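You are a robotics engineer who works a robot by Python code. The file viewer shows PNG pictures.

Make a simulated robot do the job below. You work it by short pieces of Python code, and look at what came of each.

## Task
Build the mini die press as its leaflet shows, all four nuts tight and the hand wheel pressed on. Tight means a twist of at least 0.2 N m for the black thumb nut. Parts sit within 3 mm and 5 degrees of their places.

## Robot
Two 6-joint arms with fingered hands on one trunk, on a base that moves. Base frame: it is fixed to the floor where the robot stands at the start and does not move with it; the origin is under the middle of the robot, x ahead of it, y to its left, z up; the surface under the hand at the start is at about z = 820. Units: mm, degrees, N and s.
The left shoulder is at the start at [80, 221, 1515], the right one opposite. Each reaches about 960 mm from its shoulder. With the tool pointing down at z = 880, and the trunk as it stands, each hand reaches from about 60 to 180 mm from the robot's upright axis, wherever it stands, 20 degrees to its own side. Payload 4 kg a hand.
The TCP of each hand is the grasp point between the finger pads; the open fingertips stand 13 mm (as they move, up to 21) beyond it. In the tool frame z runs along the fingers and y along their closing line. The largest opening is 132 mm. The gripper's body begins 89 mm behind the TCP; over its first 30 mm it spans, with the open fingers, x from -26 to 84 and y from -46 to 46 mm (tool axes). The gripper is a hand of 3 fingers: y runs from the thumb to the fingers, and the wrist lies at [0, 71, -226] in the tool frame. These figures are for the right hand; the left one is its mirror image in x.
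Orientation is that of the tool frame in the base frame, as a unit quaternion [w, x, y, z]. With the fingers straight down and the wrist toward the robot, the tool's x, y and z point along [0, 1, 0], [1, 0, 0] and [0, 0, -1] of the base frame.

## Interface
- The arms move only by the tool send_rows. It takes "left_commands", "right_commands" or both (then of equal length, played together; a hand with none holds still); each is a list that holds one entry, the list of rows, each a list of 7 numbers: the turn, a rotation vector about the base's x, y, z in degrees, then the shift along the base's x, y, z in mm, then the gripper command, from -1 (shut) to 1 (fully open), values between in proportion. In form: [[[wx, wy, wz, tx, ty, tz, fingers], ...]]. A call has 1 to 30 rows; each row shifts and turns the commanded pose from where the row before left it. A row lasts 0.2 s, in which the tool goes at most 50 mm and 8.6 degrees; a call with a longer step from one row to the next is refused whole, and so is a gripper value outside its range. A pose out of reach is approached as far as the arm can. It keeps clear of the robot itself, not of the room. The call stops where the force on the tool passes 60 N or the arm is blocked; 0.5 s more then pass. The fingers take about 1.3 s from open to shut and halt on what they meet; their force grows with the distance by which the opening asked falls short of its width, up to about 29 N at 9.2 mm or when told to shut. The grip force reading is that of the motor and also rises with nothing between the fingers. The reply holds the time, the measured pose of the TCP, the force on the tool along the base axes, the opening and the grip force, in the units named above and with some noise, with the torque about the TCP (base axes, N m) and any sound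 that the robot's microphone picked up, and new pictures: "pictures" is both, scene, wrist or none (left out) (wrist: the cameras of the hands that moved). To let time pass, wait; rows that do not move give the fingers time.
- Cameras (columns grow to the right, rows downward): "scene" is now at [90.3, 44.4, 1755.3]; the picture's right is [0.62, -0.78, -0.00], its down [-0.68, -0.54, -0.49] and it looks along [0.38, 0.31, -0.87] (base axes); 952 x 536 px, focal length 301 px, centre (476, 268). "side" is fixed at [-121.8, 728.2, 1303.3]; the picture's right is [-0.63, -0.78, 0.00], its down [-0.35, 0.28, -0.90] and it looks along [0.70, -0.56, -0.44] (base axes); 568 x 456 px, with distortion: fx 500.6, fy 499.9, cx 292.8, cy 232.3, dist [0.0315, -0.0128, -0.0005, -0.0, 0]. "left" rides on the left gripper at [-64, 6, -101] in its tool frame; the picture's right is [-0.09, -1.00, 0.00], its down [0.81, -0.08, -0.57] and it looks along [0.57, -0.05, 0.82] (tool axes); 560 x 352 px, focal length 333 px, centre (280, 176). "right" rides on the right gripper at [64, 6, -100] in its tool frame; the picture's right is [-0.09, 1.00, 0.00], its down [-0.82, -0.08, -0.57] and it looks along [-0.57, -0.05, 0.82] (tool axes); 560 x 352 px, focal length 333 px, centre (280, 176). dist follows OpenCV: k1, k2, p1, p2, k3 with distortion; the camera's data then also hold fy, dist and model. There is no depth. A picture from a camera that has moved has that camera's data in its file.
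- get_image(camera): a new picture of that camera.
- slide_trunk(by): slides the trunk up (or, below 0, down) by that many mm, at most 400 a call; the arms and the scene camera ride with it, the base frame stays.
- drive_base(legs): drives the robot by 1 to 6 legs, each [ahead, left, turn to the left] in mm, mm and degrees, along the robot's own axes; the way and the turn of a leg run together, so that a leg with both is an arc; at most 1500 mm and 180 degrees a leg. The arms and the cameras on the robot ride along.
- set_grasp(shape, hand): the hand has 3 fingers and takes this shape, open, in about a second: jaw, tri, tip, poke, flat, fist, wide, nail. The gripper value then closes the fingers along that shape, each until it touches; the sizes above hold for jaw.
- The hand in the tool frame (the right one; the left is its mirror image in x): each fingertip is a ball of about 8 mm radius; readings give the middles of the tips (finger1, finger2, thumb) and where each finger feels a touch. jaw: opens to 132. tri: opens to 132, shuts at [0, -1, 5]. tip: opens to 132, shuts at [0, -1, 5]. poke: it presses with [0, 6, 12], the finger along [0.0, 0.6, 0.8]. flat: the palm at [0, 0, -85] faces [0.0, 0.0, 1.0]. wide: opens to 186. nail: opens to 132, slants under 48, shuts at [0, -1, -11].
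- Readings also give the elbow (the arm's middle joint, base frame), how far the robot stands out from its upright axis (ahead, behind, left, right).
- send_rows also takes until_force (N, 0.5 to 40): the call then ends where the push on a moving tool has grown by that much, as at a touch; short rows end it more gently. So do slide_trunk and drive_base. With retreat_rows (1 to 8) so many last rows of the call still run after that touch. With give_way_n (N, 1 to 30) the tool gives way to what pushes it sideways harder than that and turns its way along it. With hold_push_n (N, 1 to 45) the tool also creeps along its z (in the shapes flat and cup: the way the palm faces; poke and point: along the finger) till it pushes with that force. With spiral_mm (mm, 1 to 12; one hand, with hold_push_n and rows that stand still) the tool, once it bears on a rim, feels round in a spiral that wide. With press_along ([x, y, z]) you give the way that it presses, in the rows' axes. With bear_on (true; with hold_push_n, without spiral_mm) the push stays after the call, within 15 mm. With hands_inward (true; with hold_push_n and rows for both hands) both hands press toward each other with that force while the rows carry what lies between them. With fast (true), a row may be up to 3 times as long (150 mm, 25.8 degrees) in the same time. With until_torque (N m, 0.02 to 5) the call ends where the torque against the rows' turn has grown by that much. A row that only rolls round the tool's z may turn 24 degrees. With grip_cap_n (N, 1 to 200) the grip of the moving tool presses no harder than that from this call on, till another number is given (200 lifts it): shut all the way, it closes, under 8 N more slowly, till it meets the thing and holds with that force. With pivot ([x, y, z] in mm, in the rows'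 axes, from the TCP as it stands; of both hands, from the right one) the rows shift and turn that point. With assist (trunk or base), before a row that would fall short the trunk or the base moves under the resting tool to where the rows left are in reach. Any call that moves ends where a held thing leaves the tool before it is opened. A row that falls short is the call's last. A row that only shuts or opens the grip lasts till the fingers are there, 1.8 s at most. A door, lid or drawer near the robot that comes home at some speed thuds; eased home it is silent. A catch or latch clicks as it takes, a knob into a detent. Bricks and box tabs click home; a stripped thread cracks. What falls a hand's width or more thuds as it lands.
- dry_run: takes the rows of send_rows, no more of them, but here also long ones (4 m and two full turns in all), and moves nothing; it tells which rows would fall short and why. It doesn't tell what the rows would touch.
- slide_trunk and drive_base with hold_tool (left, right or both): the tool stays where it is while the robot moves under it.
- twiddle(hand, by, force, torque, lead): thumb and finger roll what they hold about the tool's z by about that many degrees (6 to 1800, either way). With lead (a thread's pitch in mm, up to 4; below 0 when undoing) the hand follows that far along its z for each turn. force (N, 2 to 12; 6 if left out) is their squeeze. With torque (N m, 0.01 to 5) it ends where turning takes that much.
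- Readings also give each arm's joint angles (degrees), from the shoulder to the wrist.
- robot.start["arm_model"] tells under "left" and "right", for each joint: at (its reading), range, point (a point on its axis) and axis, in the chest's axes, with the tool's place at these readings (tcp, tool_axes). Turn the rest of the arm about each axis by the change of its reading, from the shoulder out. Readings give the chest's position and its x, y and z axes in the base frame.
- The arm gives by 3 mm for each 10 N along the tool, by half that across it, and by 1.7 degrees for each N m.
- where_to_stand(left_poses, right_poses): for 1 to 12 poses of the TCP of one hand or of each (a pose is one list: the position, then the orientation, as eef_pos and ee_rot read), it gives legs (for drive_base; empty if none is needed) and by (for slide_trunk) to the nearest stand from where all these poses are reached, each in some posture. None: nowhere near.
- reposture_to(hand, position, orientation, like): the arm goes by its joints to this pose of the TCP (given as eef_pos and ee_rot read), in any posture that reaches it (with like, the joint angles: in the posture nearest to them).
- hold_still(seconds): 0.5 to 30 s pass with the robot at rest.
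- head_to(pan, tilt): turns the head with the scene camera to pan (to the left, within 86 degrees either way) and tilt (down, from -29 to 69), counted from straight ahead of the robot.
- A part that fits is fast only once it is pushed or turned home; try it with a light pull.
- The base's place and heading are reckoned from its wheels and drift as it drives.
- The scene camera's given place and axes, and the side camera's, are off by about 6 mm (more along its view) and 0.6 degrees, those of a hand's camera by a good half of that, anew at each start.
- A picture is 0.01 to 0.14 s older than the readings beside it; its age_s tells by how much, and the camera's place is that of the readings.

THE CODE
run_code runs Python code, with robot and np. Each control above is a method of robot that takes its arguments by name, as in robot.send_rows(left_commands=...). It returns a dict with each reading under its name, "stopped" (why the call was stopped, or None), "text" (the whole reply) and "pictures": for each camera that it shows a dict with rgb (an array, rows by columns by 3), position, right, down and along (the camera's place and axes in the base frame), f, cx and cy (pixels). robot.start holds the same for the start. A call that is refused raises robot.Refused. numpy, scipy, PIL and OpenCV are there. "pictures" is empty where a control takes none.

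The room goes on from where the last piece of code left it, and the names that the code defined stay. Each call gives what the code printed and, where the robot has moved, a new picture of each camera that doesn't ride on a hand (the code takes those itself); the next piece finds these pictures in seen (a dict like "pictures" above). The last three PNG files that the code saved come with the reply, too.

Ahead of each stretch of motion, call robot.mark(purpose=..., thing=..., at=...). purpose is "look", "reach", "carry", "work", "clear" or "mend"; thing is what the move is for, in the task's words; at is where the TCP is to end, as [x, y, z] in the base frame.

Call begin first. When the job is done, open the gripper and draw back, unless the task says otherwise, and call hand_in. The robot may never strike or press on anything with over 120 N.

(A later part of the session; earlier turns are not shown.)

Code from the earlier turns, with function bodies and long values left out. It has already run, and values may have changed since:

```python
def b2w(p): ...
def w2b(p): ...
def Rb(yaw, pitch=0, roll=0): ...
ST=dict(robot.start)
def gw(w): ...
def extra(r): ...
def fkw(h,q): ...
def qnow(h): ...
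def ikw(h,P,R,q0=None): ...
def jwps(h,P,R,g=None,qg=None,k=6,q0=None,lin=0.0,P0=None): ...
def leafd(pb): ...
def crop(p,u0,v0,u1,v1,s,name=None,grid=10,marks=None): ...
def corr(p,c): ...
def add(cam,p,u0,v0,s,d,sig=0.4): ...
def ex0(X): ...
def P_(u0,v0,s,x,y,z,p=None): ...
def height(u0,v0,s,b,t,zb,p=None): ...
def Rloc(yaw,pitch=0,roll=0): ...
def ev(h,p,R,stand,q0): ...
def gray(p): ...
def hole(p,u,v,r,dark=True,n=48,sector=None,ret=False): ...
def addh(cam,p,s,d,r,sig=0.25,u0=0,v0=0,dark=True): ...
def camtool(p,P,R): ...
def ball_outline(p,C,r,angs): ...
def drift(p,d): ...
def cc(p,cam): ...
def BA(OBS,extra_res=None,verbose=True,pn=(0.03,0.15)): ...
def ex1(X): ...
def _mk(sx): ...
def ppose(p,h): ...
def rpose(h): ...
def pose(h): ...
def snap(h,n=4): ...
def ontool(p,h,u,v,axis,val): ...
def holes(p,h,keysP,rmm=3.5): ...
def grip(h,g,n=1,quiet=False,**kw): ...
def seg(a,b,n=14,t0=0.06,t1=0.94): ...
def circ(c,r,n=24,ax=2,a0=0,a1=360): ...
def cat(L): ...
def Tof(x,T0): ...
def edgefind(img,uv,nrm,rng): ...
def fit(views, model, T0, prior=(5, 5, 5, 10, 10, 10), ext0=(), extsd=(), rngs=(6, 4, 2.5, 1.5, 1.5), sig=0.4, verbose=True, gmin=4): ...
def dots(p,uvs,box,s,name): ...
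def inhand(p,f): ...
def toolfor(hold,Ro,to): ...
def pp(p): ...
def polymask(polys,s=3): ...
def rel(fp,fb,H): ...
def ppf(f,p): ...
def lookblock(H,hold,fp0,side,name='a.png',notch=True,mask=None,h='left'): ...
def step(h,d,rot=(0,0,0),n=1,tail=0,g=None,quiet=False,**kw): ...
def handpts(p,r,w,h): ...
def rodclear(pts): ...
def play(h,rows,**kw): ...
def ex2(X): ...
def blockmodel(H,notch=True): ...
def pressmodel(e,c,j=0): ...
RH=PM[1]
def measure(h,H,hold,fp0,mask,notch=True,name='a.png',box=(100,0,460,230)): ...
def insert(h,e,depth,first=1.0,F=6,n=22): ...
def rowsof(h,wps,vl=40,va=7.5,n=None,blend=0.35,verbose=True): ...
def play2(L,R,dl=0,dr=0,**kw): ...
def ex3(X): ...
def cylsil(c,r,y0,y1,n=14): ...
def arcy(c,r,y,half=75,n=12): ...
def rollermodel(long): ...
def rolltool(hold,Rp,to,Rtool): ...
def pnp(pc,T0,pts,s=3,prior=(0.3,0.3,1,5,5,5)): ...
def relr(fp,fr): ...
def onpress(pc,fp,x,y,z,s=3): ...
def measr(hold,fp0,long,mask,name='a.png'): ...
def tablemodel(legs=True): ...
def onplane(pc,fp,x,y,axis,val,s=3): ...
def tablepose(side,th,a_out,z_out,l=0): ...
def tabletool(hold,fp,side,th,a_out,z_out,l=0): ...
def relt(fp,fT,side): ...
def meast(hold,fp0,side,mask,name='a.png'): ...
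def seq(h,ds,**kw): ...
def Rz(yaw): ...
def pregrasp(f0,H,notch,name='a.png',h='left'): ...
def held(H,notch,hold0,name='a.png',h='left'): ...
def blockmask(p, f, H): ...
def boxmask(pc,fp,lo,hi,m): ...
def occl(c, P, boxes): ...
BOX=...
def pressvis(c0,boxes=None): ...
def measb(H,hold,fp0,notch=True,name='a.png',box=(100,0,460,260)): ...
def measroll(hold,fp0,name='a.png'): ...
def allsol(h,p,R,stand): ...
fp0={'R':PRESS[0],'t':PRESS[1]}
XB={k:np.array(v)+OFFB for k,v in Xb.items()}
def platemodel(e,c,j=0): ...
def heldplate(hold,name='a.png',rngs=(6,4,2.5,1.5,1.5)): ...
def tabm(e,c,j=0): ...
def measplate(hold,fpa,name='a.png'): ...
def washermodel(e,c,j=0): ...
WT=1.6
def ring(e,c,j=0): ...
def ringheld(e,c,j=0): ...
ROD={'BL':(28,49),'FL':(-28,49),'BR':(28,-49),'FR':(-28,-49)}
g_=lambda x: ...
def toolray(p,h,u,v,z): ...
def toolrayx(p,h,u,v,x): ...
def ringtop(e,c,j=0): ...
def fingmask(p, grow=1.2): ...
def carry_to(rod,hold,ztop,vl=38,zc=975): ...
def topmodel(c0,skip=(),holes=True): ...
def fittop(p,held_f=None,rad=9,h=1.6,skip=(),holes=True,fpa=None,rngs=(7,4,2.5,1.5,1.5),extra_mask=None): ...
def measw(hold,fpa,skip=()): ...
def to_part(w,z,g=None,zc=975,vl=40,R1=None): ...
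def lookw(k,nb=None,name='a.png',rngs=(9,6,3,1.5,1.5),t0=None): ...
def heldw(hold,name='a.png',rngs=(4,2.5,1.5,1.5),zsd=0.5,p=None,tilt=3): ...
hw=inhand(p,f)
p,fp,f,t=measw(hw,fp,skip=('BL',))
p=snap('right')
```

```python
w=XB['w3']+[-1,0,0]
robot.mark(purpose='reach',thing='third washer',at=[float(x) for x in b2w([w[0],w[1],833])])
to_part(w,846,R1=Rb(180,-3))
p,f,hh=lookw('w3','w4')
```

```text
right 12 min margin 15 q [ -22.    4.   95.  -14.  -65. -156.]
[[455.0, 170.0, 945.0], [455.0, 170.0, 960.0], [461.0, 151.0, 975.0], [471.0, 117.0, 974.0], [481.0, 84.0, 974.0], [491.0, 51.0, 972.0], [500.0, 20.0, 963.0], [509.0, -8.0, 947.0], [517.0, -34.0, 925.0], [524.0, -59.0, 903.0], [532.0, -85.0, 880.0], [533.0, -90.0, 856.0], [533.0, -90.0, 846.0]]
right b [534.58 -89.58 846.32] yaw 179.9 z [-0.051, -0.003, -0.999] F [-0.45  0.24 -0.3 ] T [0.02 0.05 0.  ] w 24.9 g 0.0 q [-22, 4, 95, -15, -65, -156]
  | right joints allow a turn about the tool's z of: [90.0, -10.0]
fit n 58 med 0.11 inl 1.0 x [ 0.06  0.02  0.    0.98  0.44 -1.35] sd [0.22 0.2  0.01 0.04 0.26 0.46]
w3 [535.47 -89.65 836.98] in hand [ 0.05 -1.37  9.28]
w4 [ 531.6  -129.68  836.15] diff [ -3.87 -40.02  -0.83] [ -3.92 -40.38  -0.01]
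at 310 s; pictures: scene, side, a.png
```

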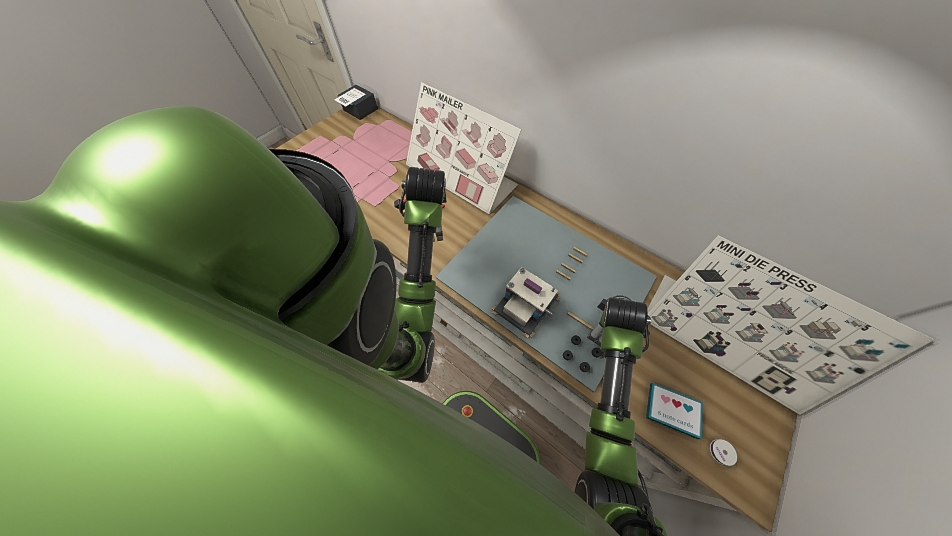

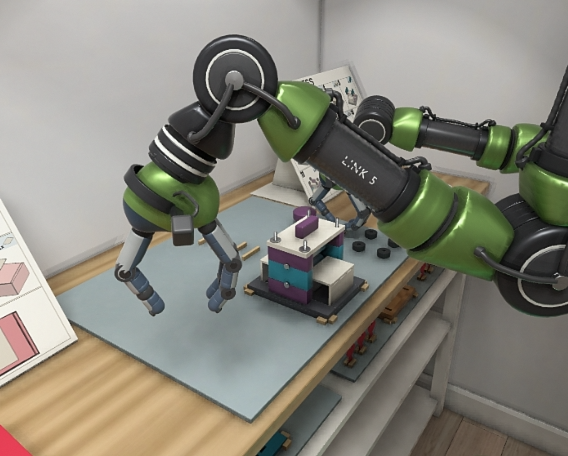

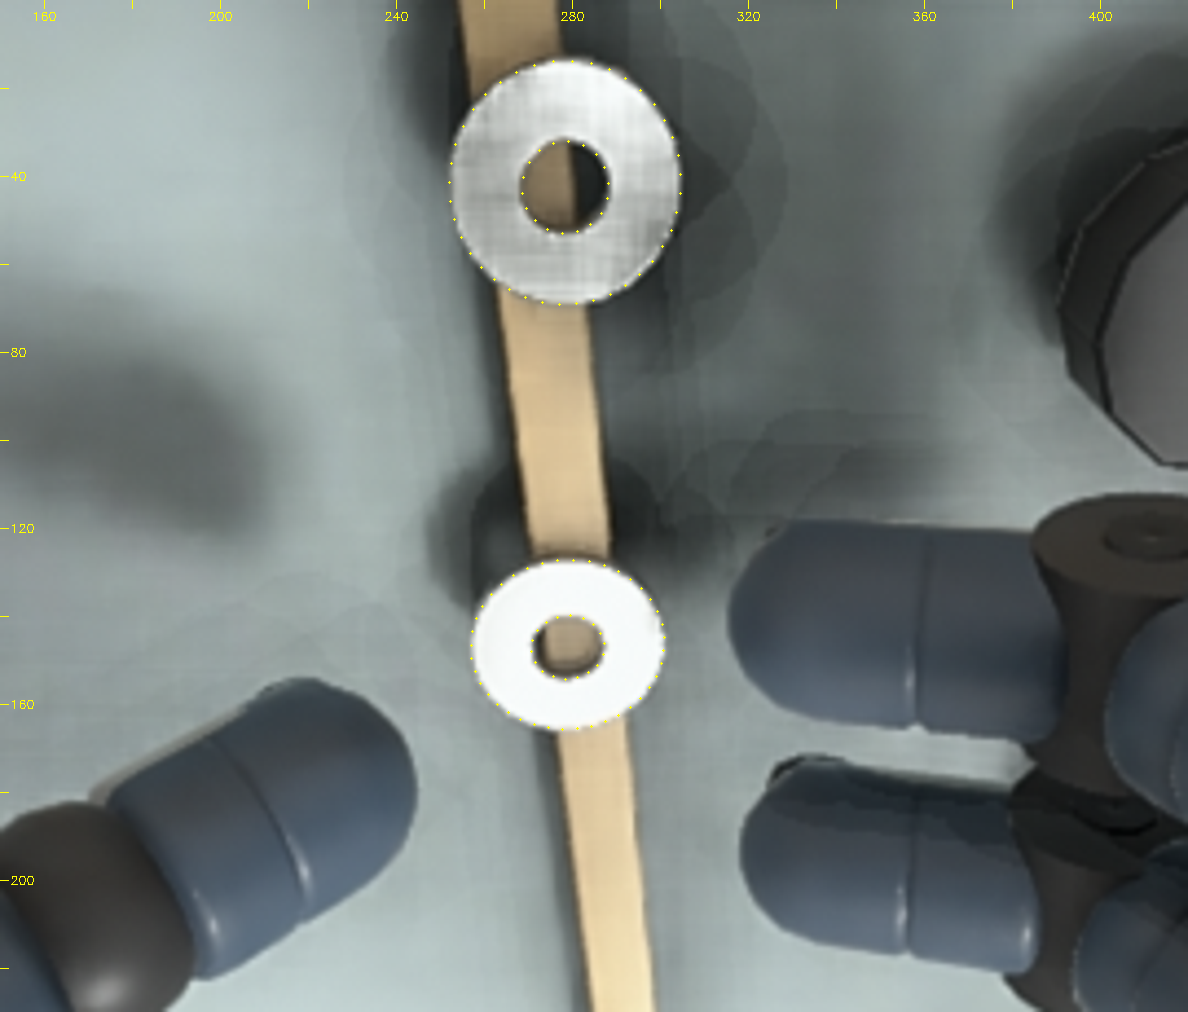

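```python
want=np.array([0,-0.5,-4.7]); d=w2b(p['R']@(hh[1]-want)); print(d)
seq('right',[d*0.3,d*0.3,d*0.2,d*0.12,d*0.08,[0,0,0]])
p,f,hh=lookw('w3',None,t0=f['t'],rngs=(6,3,1.5,1.5))
```

```text
[  0.15  -0.09 -14.01]
right b [535.27 -90.36 831.81] yaw -180.0 z [-0.05, -0.005, -0.999] F [ 0.18 -0.47 -0.6 ] T [ 0.03  0.03 -0.03] w 24.9 g 0.0 q [-22, 4, 93, -15, -63, -156]
  | right joints allow a turn about the tool's z of: [100.0, -10.0]
fit n 58 med 0.15 inl 1.0 x [ 0.06  0.03 -0.    0.87  0.05 -0.07] sd [0.23 0.2  0.01 0.04 0.26 0.39]
w3 [536.34 -89.6  836.92] in hand [-0.73 -0.82 -5.16]
at 311 s; pictures: scene, side, a.png
```

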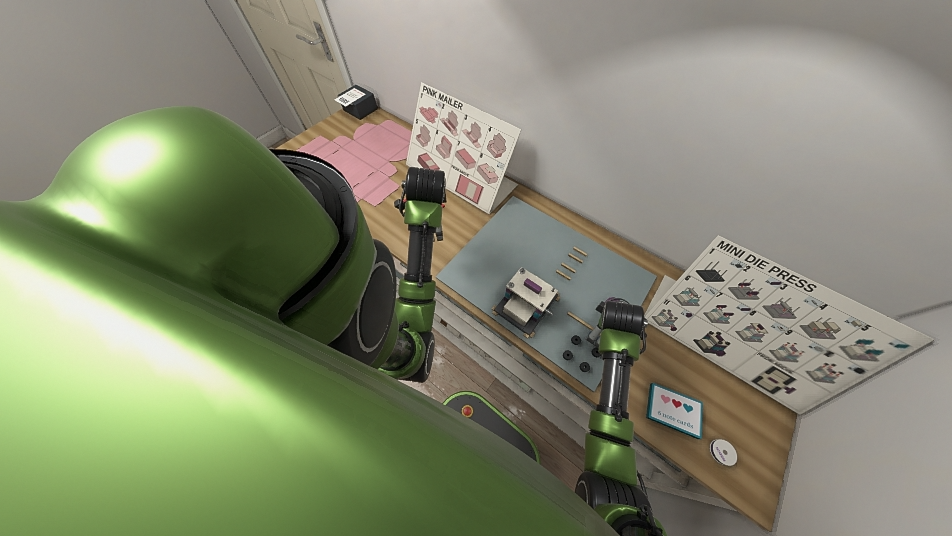

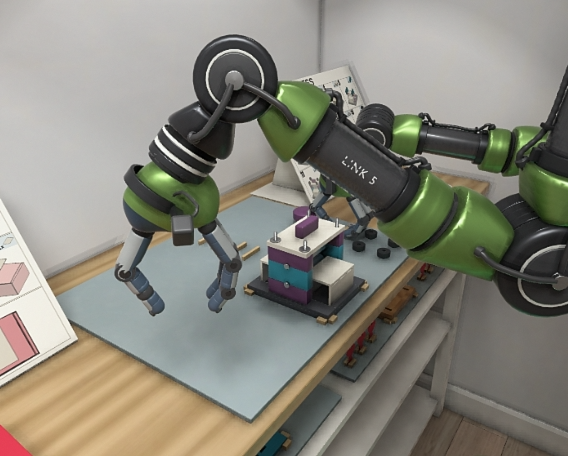

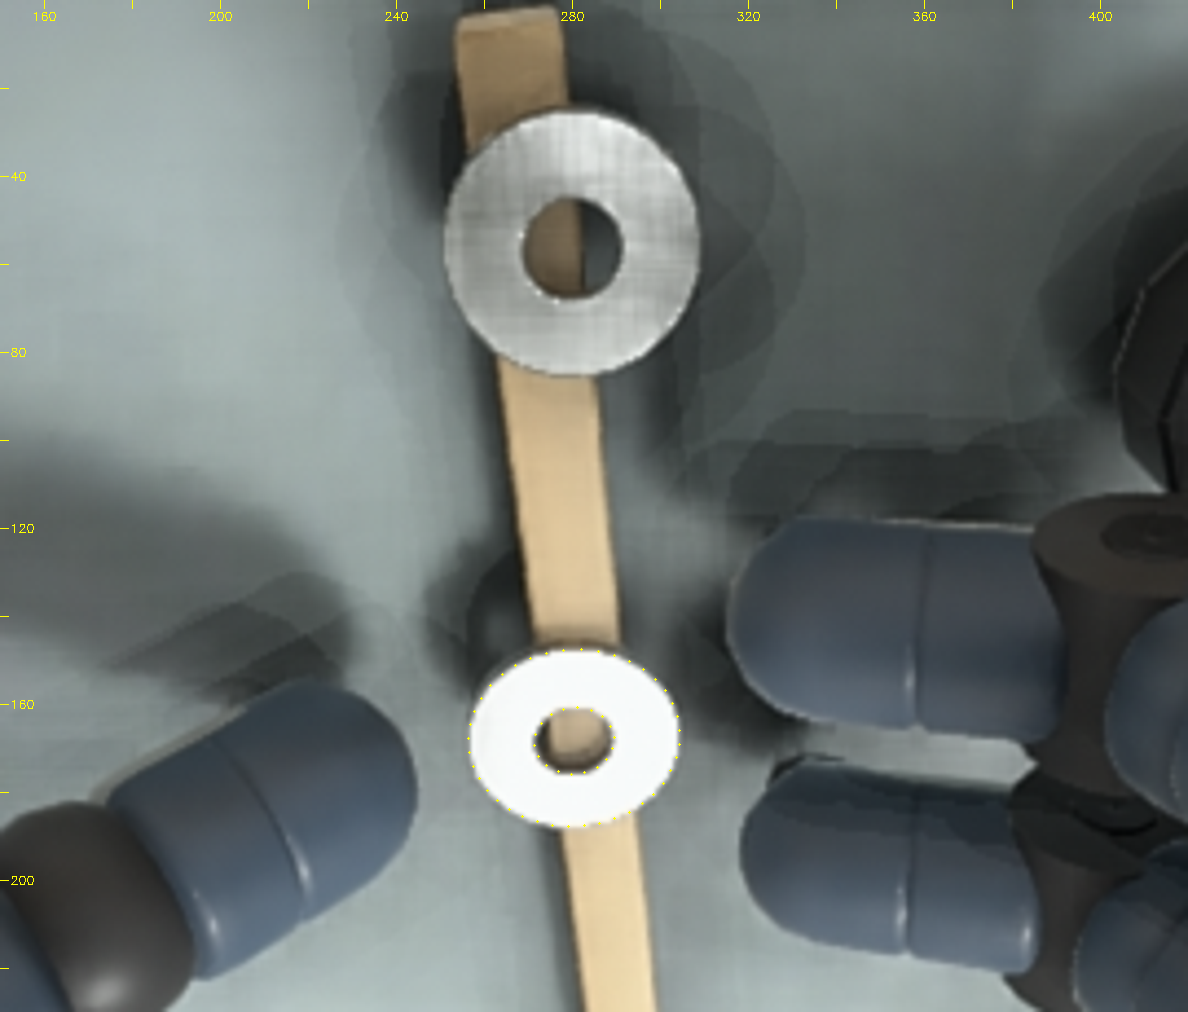

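```python
grip('right',-1,n=2,grip_cap_n=5)
p,f,hw=heldw(hh,'a.png',rngs=(6,4,2.5,1.5,1.5),tilt=10)
```

```text
right b [533.44 -91.03 832.36] yaw 179.8 z [-0.049, -0.004, -0.999] F [-2.22 -0.81  2.8 ] T [ 0.   -0.03 -0.01] w 5.9 g 4.7 q [-22, 4, 93, -15, -63, -155]
  | right_touch: [[9.4, 3.8, -4.2], [-7.1, 8.6, -4.9], [-0.9, -8.3, -6.3]]
  | right joints allow a turn about the tool's z of: [100.0, -10.0]
[[12.5, 8.6, -11.0], [-11.8, 10.5, -11.8], [0.0, -10.7, -13.2]]
fit n 37 med 0.19 inl 0.89 x [-0.57  1.46  0.   -1.09  0.45 -0.21] sd [0.99 1.72 0.01 0.06 0.4  0.61]
washer [533.42 -89.83 837.25] [-1.18  0.27 -4.89] normal (bench) [0.03 0.01 1.  ]
at 313 s; pictures: scene, side, a.png
```

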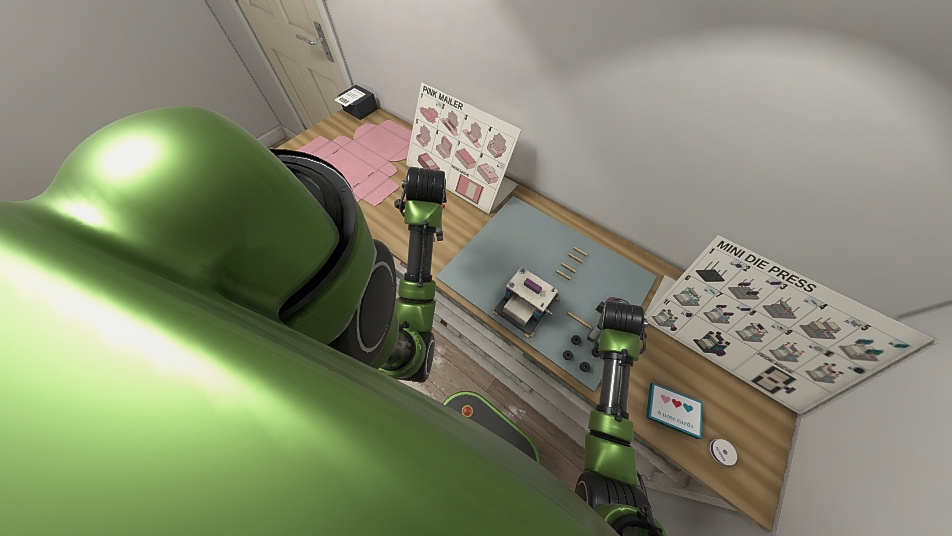

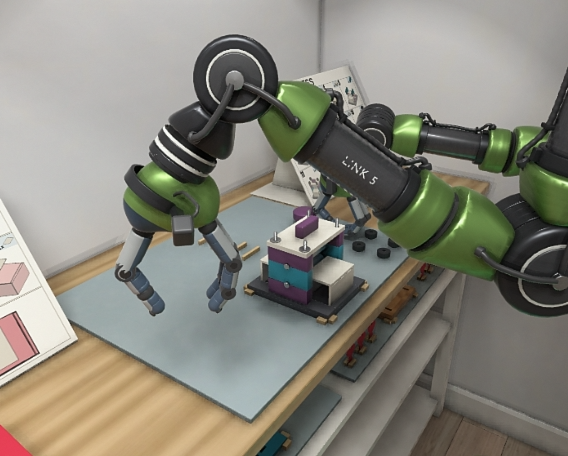

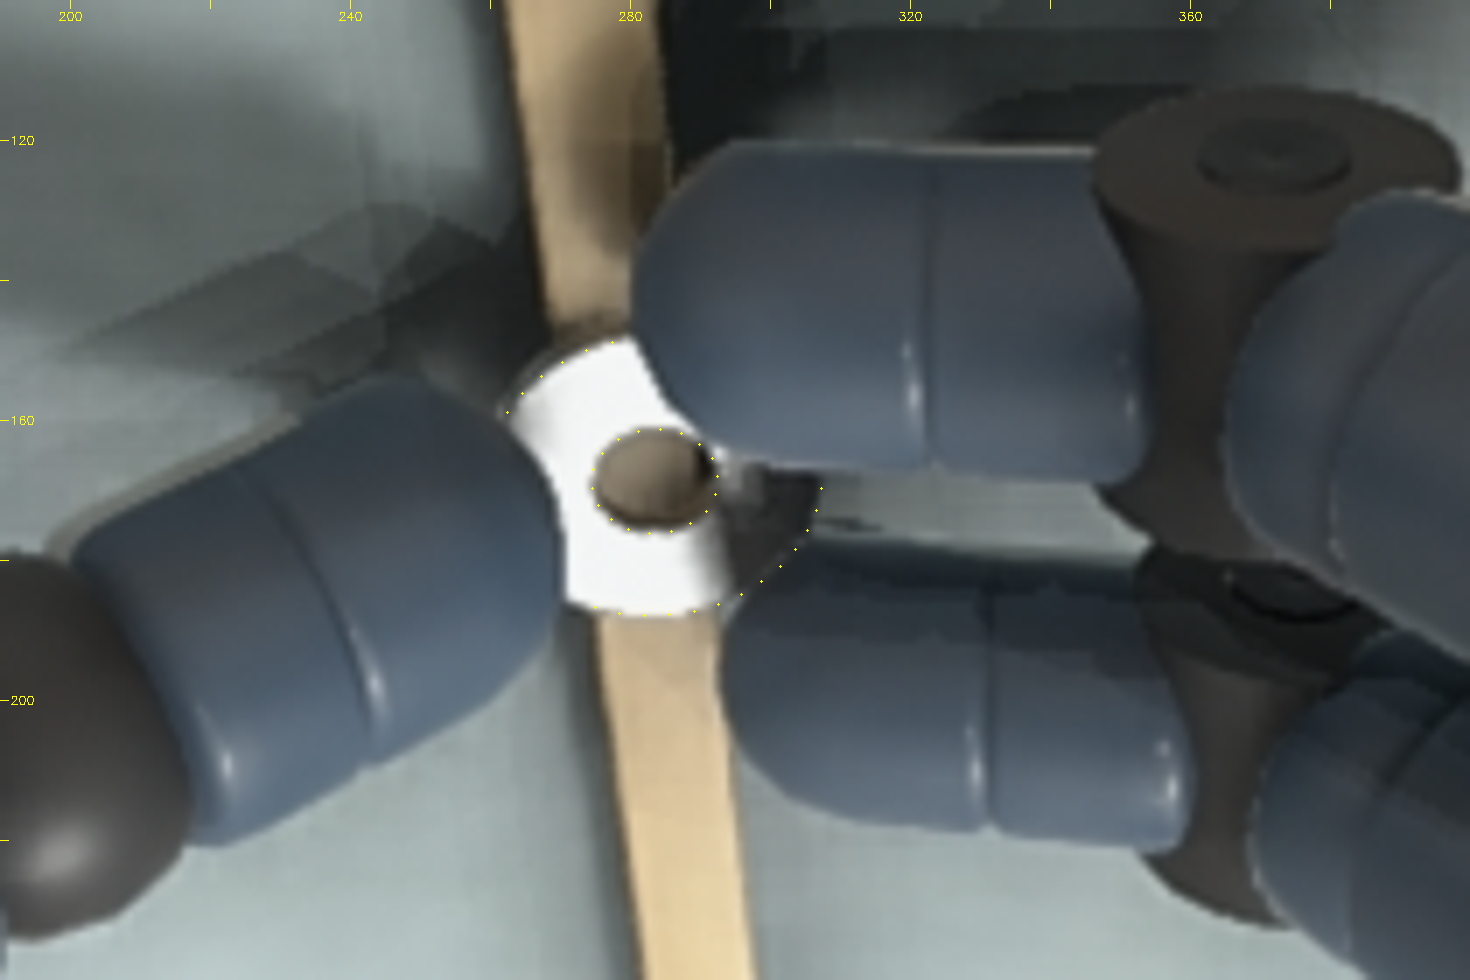

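```python
robot.mark(purpose='carry',thing='third washer onto the back-right rod',at=[float(x) for x in pp([*ROD['BR'],RH])])
seq('right',[[0,0,1.5],[0,0,1.5],[0,0,2],[0,0,3],[0,0,0]])
p,f,hw=heldw(hw,'a.png',rngs=(5,4,2.5,1.5,1.5),tilt=10); print(ST['right_fingertips'])
```

```text
right b [533.42 -90.68 840.12] yaw 180.0 z [-0.048, -0.005, -0.999] F [ 0.24 -0.59  0.4 ] T [0.   0.01 0.  ] w 5.5 g 3.7 q [-22, 4, 94, -15, -64, -156]
  | right_touch: [[5.9, 3.6, -5.0], [-7.2, 6.2, -4.6], [-1.4, -7.8, -3.5]]
  | right joints allow a turn about the tool's z of: [90.0, -10.0]
fit n 39 med 0.19 inl 0.77 x [-2.66  9.11  0.    0.56 -0.35 -0.13] sd [0.83 1.67 0.01 0.07 0.34 0.51]
washer [533.95 -89.82 844.87] [-0.83 -0.3  -4.77] normal (bench) [0.18 0.05 0.98]
[[12.5, 8.6, -11.0], [-11.7, 10.2, -12.0], [0.0, -10.7, -13.2]]
at 314 s; pictures: scene, side, a.png
```

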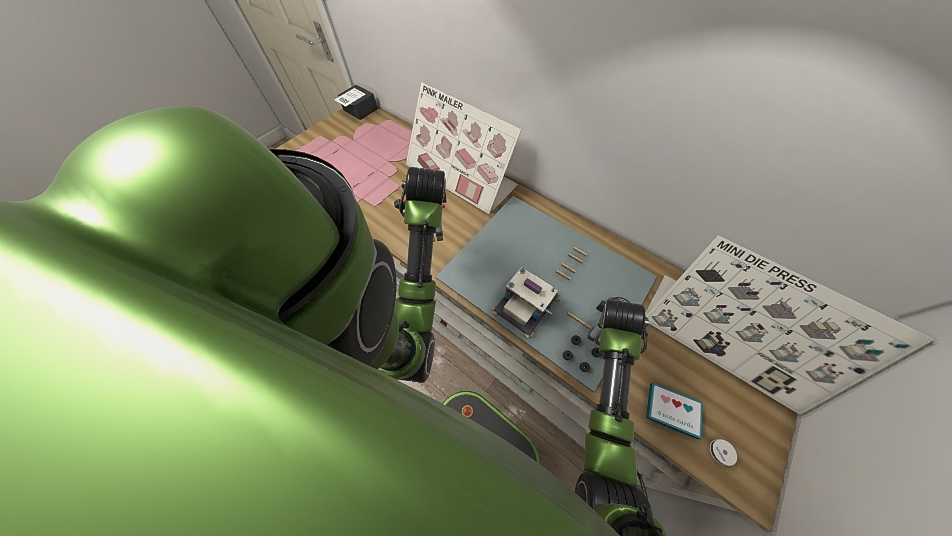

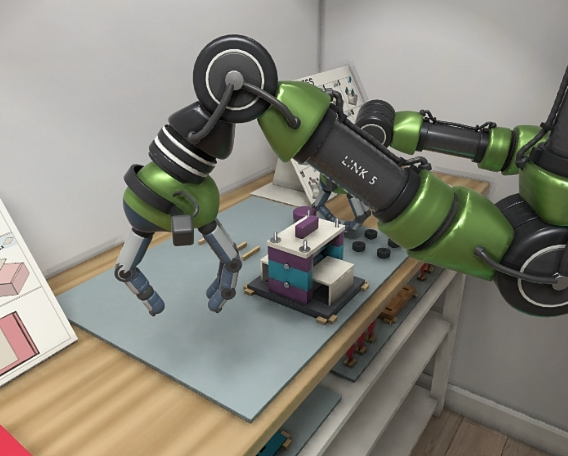

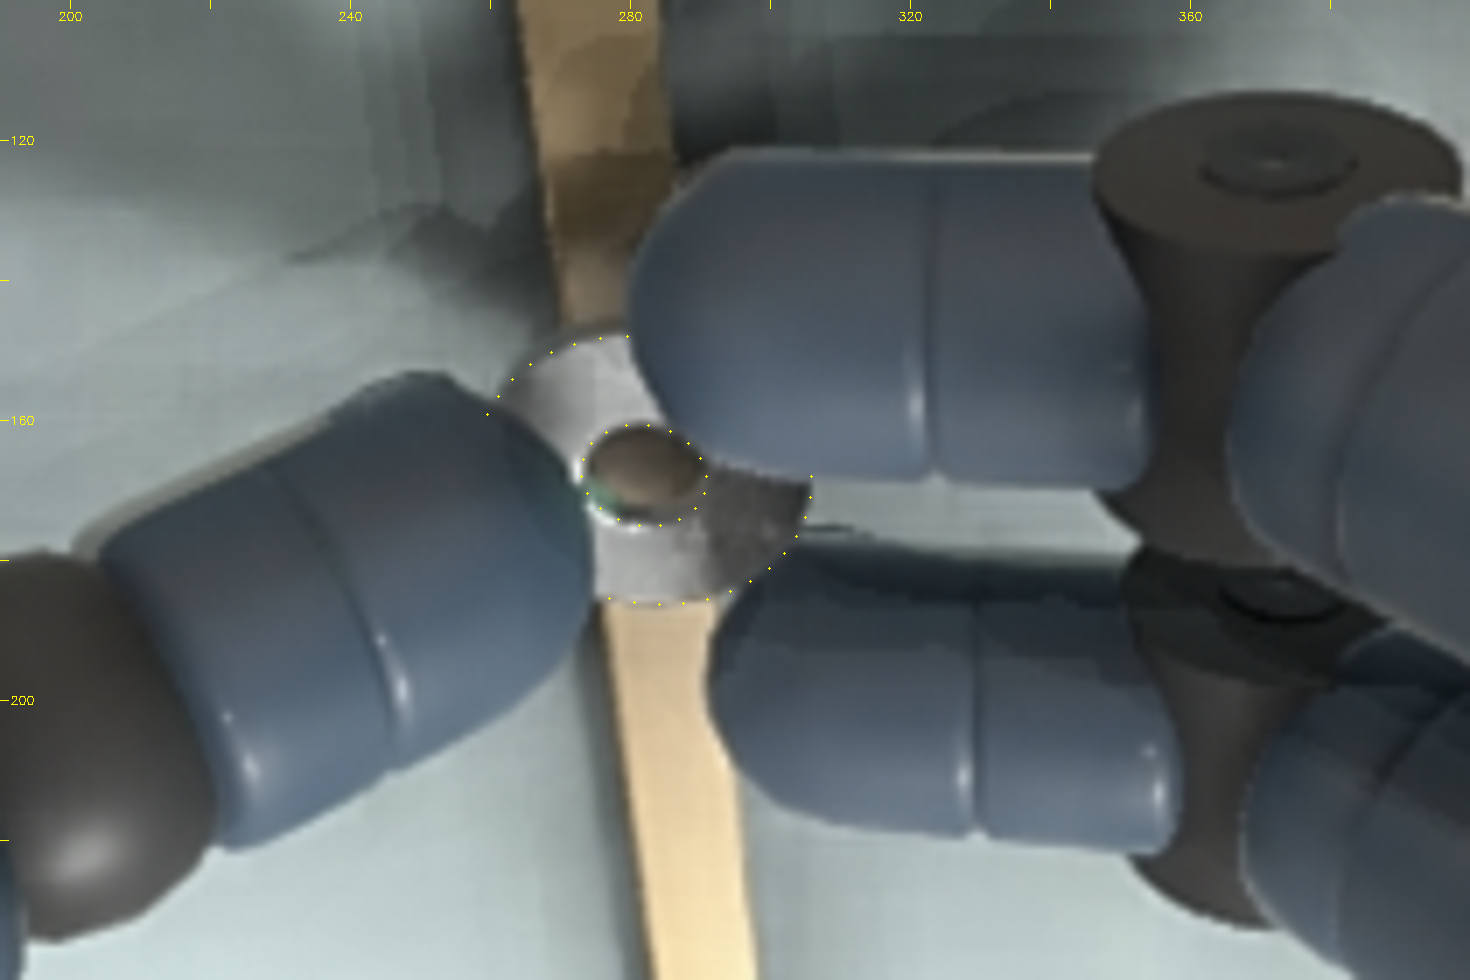

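```python
carry_to('BR',hw,RH+WT+6.5)
p,fp,f,t=measw(hw,fp0,skip=())
```

```text
right 9 min margin 16 q [ -44.   11.  103.  -30.  -76. -138.]
[[533.0, -91.0, 840.0], [533.0, -91.0, 854.0], [531.0, -72.0, 876.0], [528.0, -50.0, 898.0], [525.0, -29.0, 919.0], [522.0, -7.0, 940.0], [519.0, 15.0, 961.0], [515.0, 43.0, 967.0], [512.0, 63.0, 961.0], [511.0, 70.0, 956.0]]
right b [510.53  69.11 954.16] yaw 179.7 z [0.131, 0.051, -0.99] F [-0.2  -0.67  0.2 ] T [-0.01  0.   -0.03] w 5.5 g 4.1 q [-44, 11, 103, -30, -76, -138]
  | right_touch: [[6.3, 3.7, -5.2], [-7.1, 5.9, -6.1], [-1.2, -8.0, -4.1]]
  | right joints allow a turn about the tool's z of: [70.0, -30.0]
fit n 35 med 0.4 inl 0.66 x [-1.13  3.87  0.    0.15  0.06 -0.01] sd [1.26 1.92 0.01 0.09 0.13 0.1 ]
washer [510.35  69.75 958.95] [-0.89 -0.44 -4.74] normal (bench) [0.07 0.02 1.  ]
fit n 119 med 0.24 inl 0.83 x [ -4.57  -1.27  -1.11   0.08 -12.38   4.15] sd [0.2  0.16 0.09 0.23 0.62 0.35]
press [482.48 107.62 846.15]
washer top in press [ 31.15 -46.14 108.8 ]
at 316 s; pictures: scene, side, a.png
```

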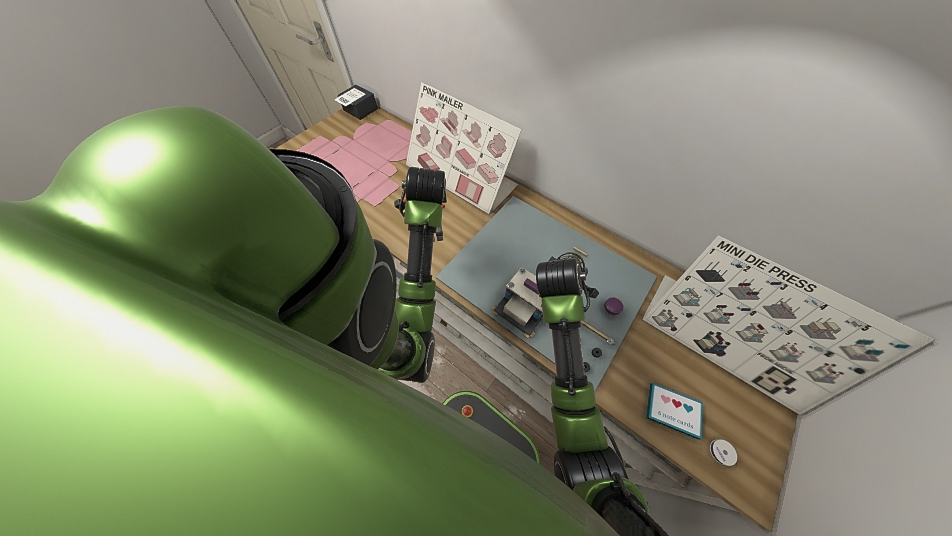

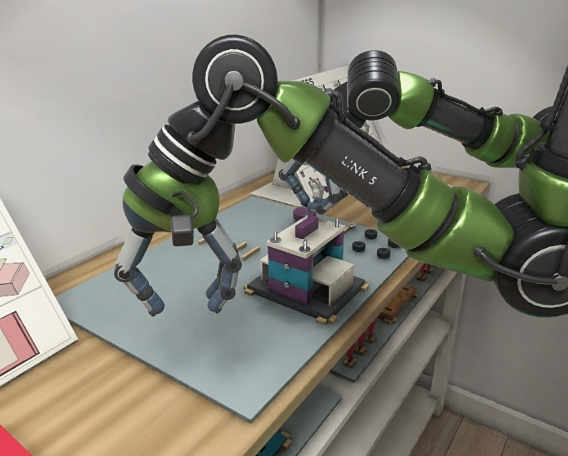

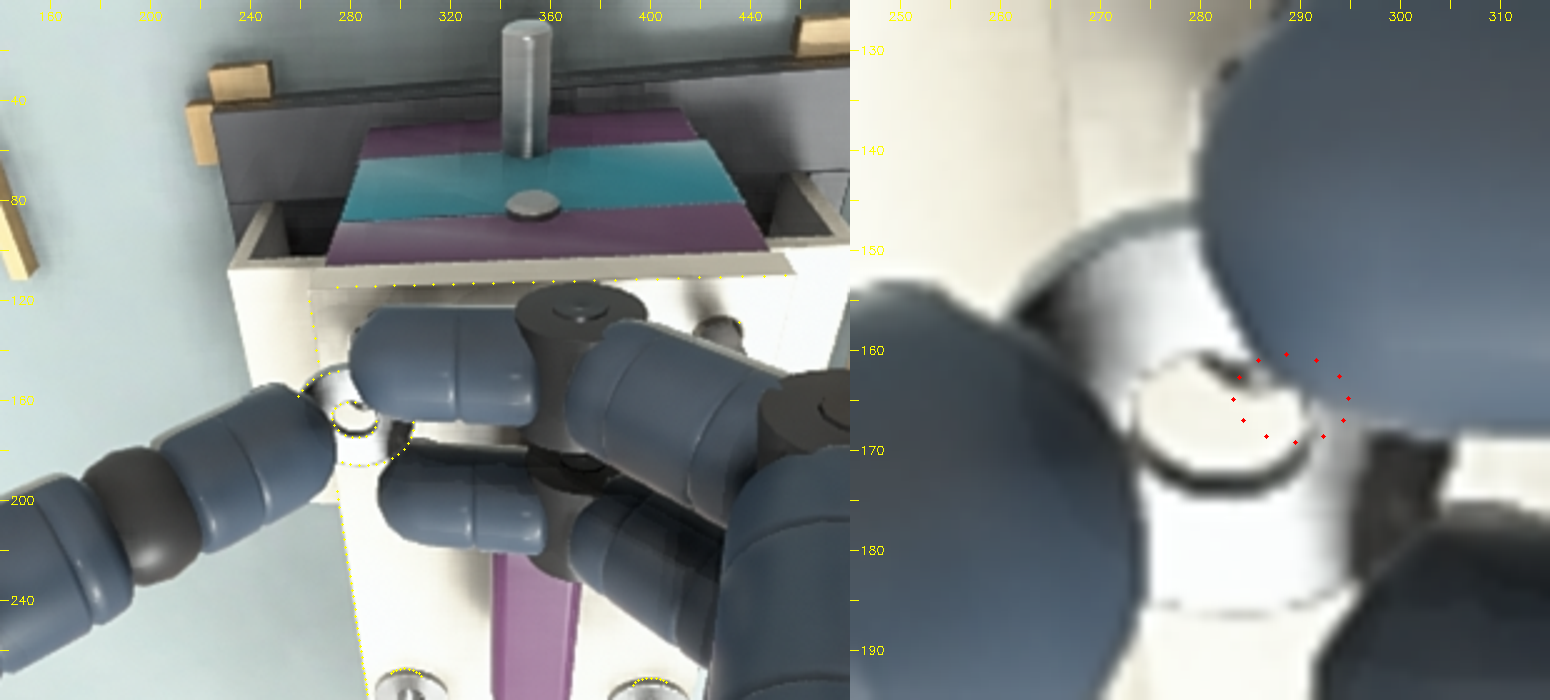

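```python
print(BOX)
fp=fittop(p,f,skip=('BL','FL'),fpa=fp0)
t=fp['R'].T@(f['t']-fp['t']); print(t)
dots(p,fp['uv']+f['uv'],(180,0,500,352),3.5,'a.png')
```

```text
[((17, -39.5, 0.5), (71, 39.5, 40.5)), ((-71, -39.5, 0.5), (-17, 39.5, 40.5)), ((-14.5, -41, 11), (14.5, 41, 40.5)), ((-5.5, -85, 20), (5.5, 60, 31.5)), ((-38.5, -57.5, 0.5), (38.5, -40.5, 86.5)), ((-38.5, 40.5, 0.5), (38.5, 57.5, 60.5)), ((-14.5, -41, 45), (14.5, 41, 74.5)), ((-5.5, -60, 54), (5.5, 60, 65.5))]
fit n 93 med 0.19 inl 0.92 x [-0.11  0.14 -0.18 -0.97 -0.16 -0.32] sd [0.13 0.22 0.1  0.32 0.41 0.24]
press [481.43 119.84 841.68]
[ 28.79 -50.21 117.25]
at 316 s; pictures: a.png
```

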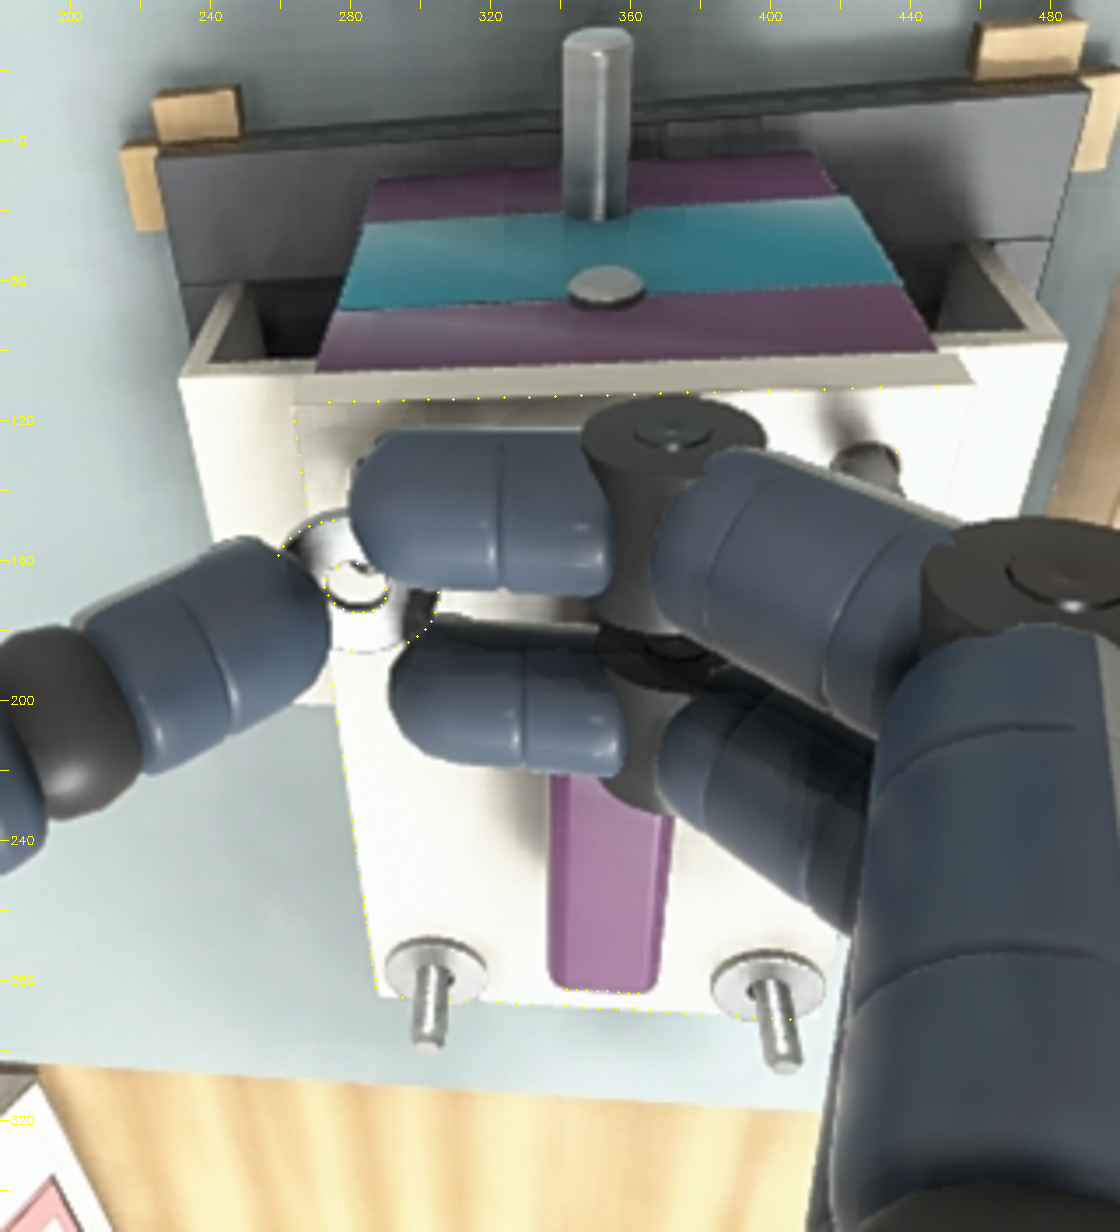

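```python
seq('right',[[-0.7,0.8,-1.4],[0,0,-1.4],[0,0,-1.2]],until_force=2.5)
hw=inhand(p,f)
p,fp,f,t=measw(hw,fp,skip=('BL','FL'))
```

```text
right b [510.99  71.41 951.97] yaw 179.7 z [0.13, 0.053, -0.99] F [-0.54 -0.05 -0.1 ] T [ 0.02 -0.01 -0.02] w 5.5 g 3.6 q [-44, 10, 103, -30, -75, -138]
  | right_touch: [[5.3, 4.4, -5.3], [-6.2, 6.2, -5.3], [-1.2, -8.2, -4.1]]
  | right joints allow a turn about the tool's z of: [70.0, -30.0]
fit n 36 med 0.3 inl 0.69 x [-0.48  0.42  0.    0.1  -0.    0.  ] sd [0.83 1.65 0.01 0.09 0.11 0.1 ]
washer [510.91  72.04 956.76] [-0.88 -0.54 -4.72] normal (bench) [0.08 0.03 1.  ]
fit n 96 med 0.19 inl 0.9 x [-0.07  0.17  0.03  0.74  0.46  0.42] sd [0.11 0.23 0.07 0.34 0.34 0.2 ]
press [482.17 120.3  842.09]
washer top in press [ 28.25 -48.54 114.67]
at 317 s; pictures: scene, side, a.png
```

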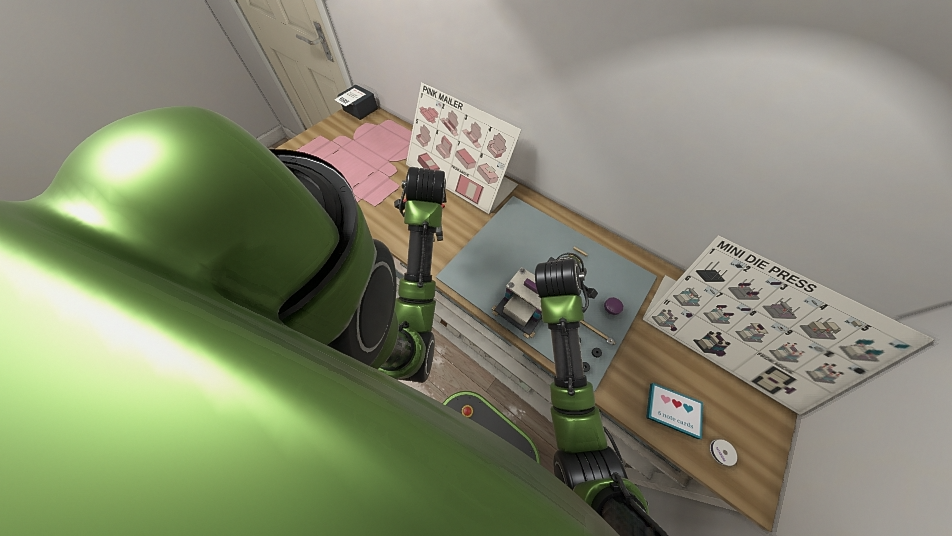

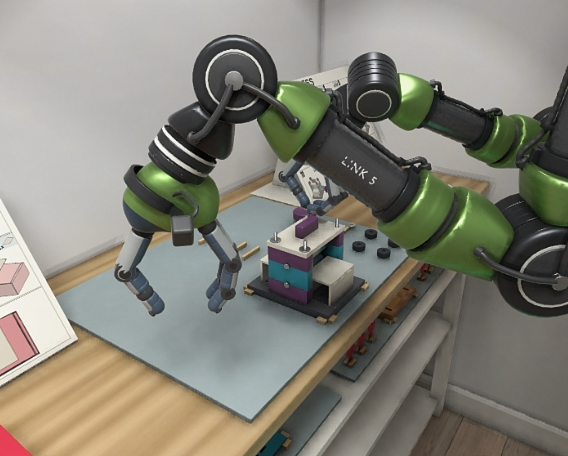

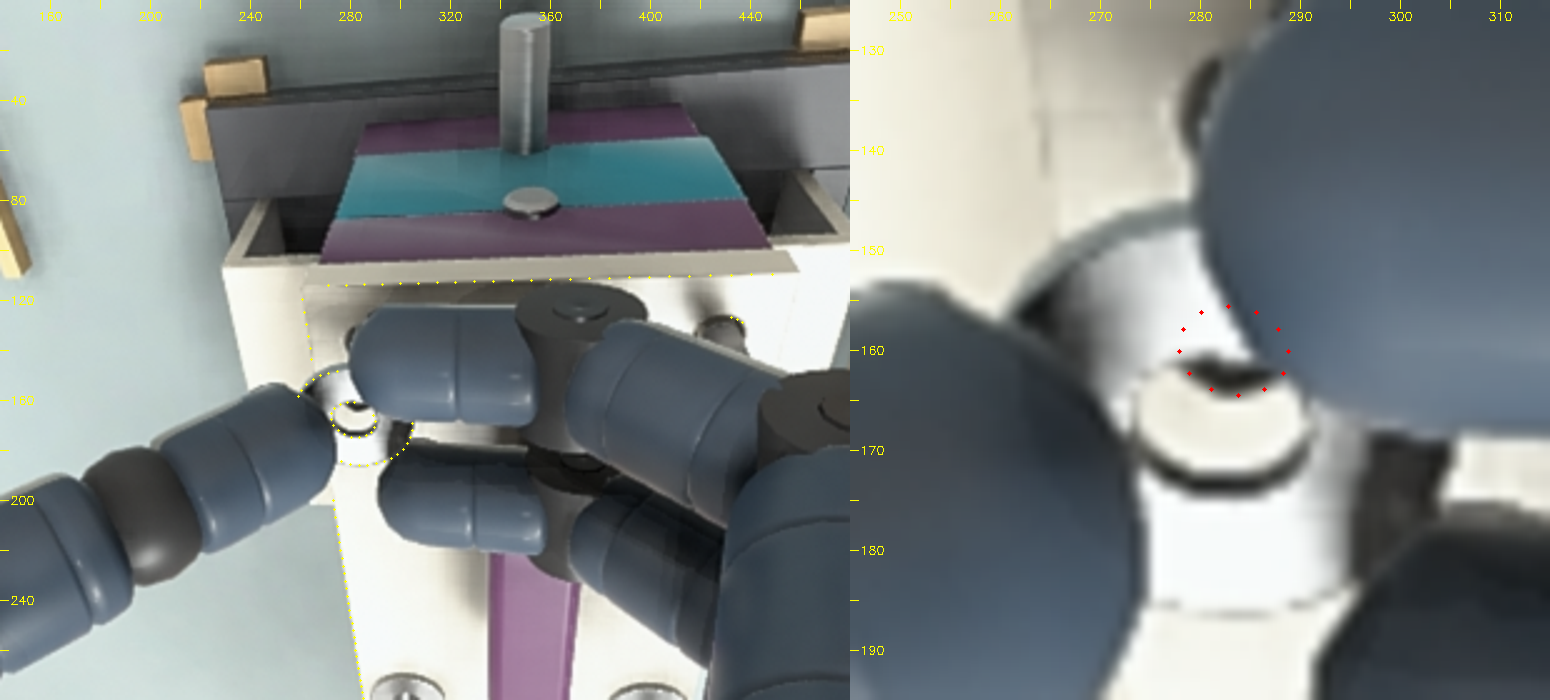

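```python
seq('right',[[-0.1,-0.3,-1.2],[0,-0.1,-1.2]]+[[0,0,-1.2]]*5,until_force=2.5)
hw=inhand(p,f)
p,fp,f,t=measw(hw,fp,skip=('BL','FL'))
```

```text
STOPPED: stopped in row 7 (right hand): the force on the tool changed by as much as was asked; the commanded pose now lies on the row's line, as far along as the tool got
right b [511.32  69.76 943.72] yaw 179.7 z [0.131, 0.05, -0.99] F [-1.35  2.16 -0.7 ] T [-0.03  0.02  0.  ] w 5.1 g 5.2 q [-44, 10, 102, -30, -74, -137]
  | right_touch: [[6.4, 4.2, -5.4], [-7.7, 6.1, -4.6], [-1.5, -9.1, -3.7]]
  | right joints allow a turn about the tool's z of: [70.0, -30.0]
  | stopped in row 7 (right hand): the force on the tool changed by as much as was asked; the commanded pose now lies on the row's line, as far along as the tool got
fit n 32 med 0.38 inl 0.75 x [-0.5  -3.54 -0.    0.24  0.1  -0.  ] sd [0.83 1.99 0.01 0.13 0.12 0.1 ]
washer [511.48  70.5  948.49] [-0.98 -0.77 -4.66] normal (bench) [0.02 0.04 1.  ]
fit n 75 med 0.17 inl 0.85 x [-0.18 -0.22 -0.16  0.51 -1.96 -1.27] sd [0.17 0.23 0.08 0.33 0.53 0.28]
press [482.67 118.33 840.82]
washer top in press [ 28.92 -48.34 107.41]
at 319 s; pictures: scene, side, a.png
```

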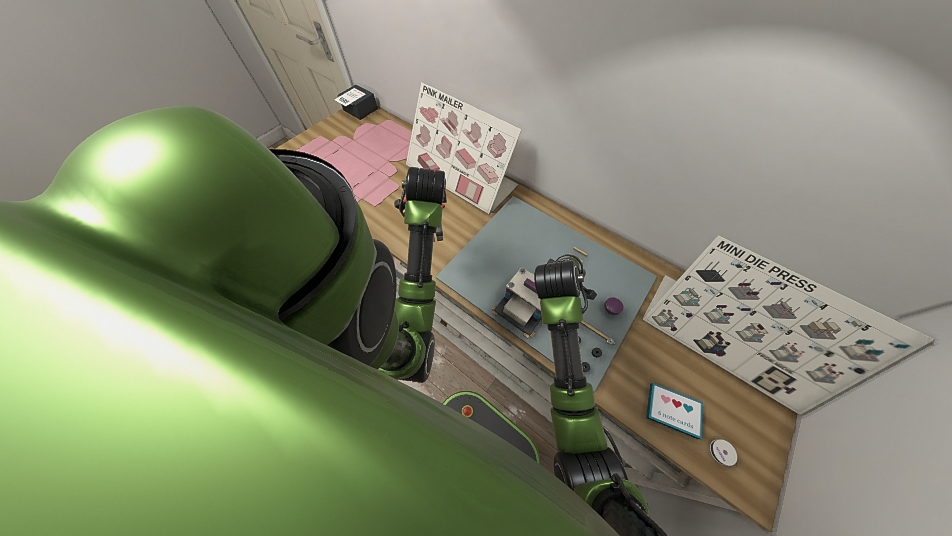

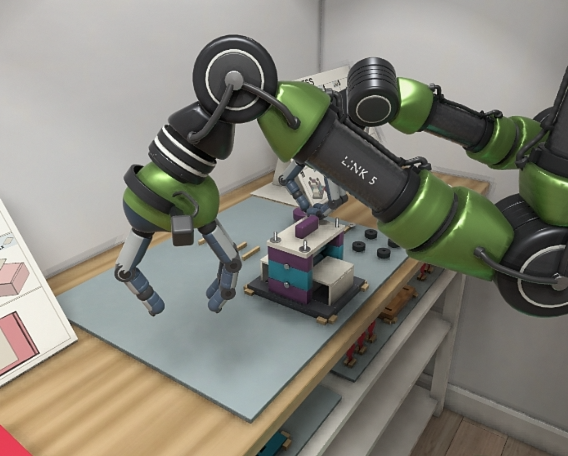

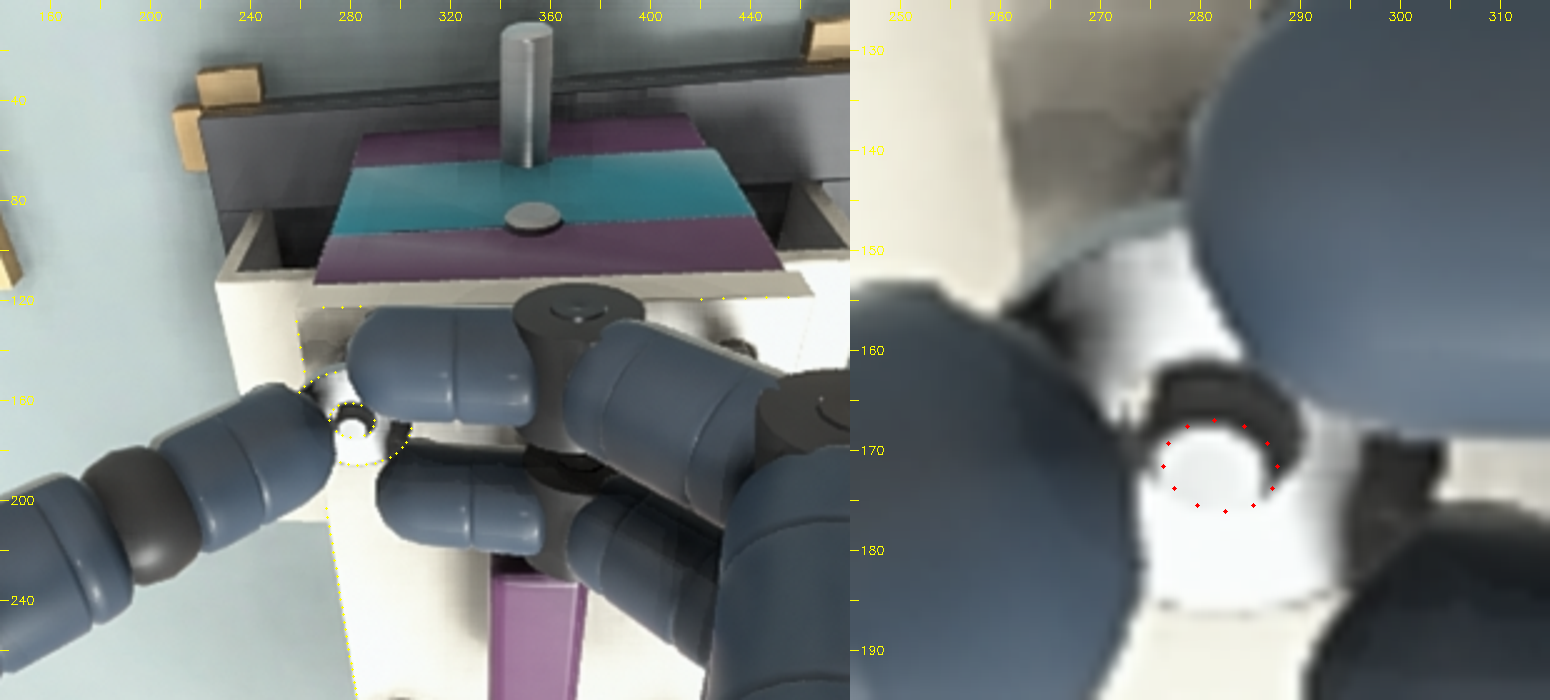

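```python
robot.mark(purpose='clear',thing='third washer',at=[float(x) for x in pose('right')[0]])
grip('right',gw(23))
p=snap('right'); crop(p,190,80,470,240,5,'b.png');
```

```text
right b [511.88  69.95 946.52] yaw 179.8 z [0.131, 0.052, -0.99] F [-0.59 -0.24 -0.4 ] T [-0.01  0.   -0.02] w 22.2 g 0.0 q [-44, 10, 102, -30, -74, -137]
  | right joints allow a turn about the tool's z of: [70.0, -30.0]
[[11.4, 18.7, -11.1], [-12.3, 18.2, -10.6], [-0.3, -20.1, -11.8]]
at 320 s; pictures: scene, side, b.png
```

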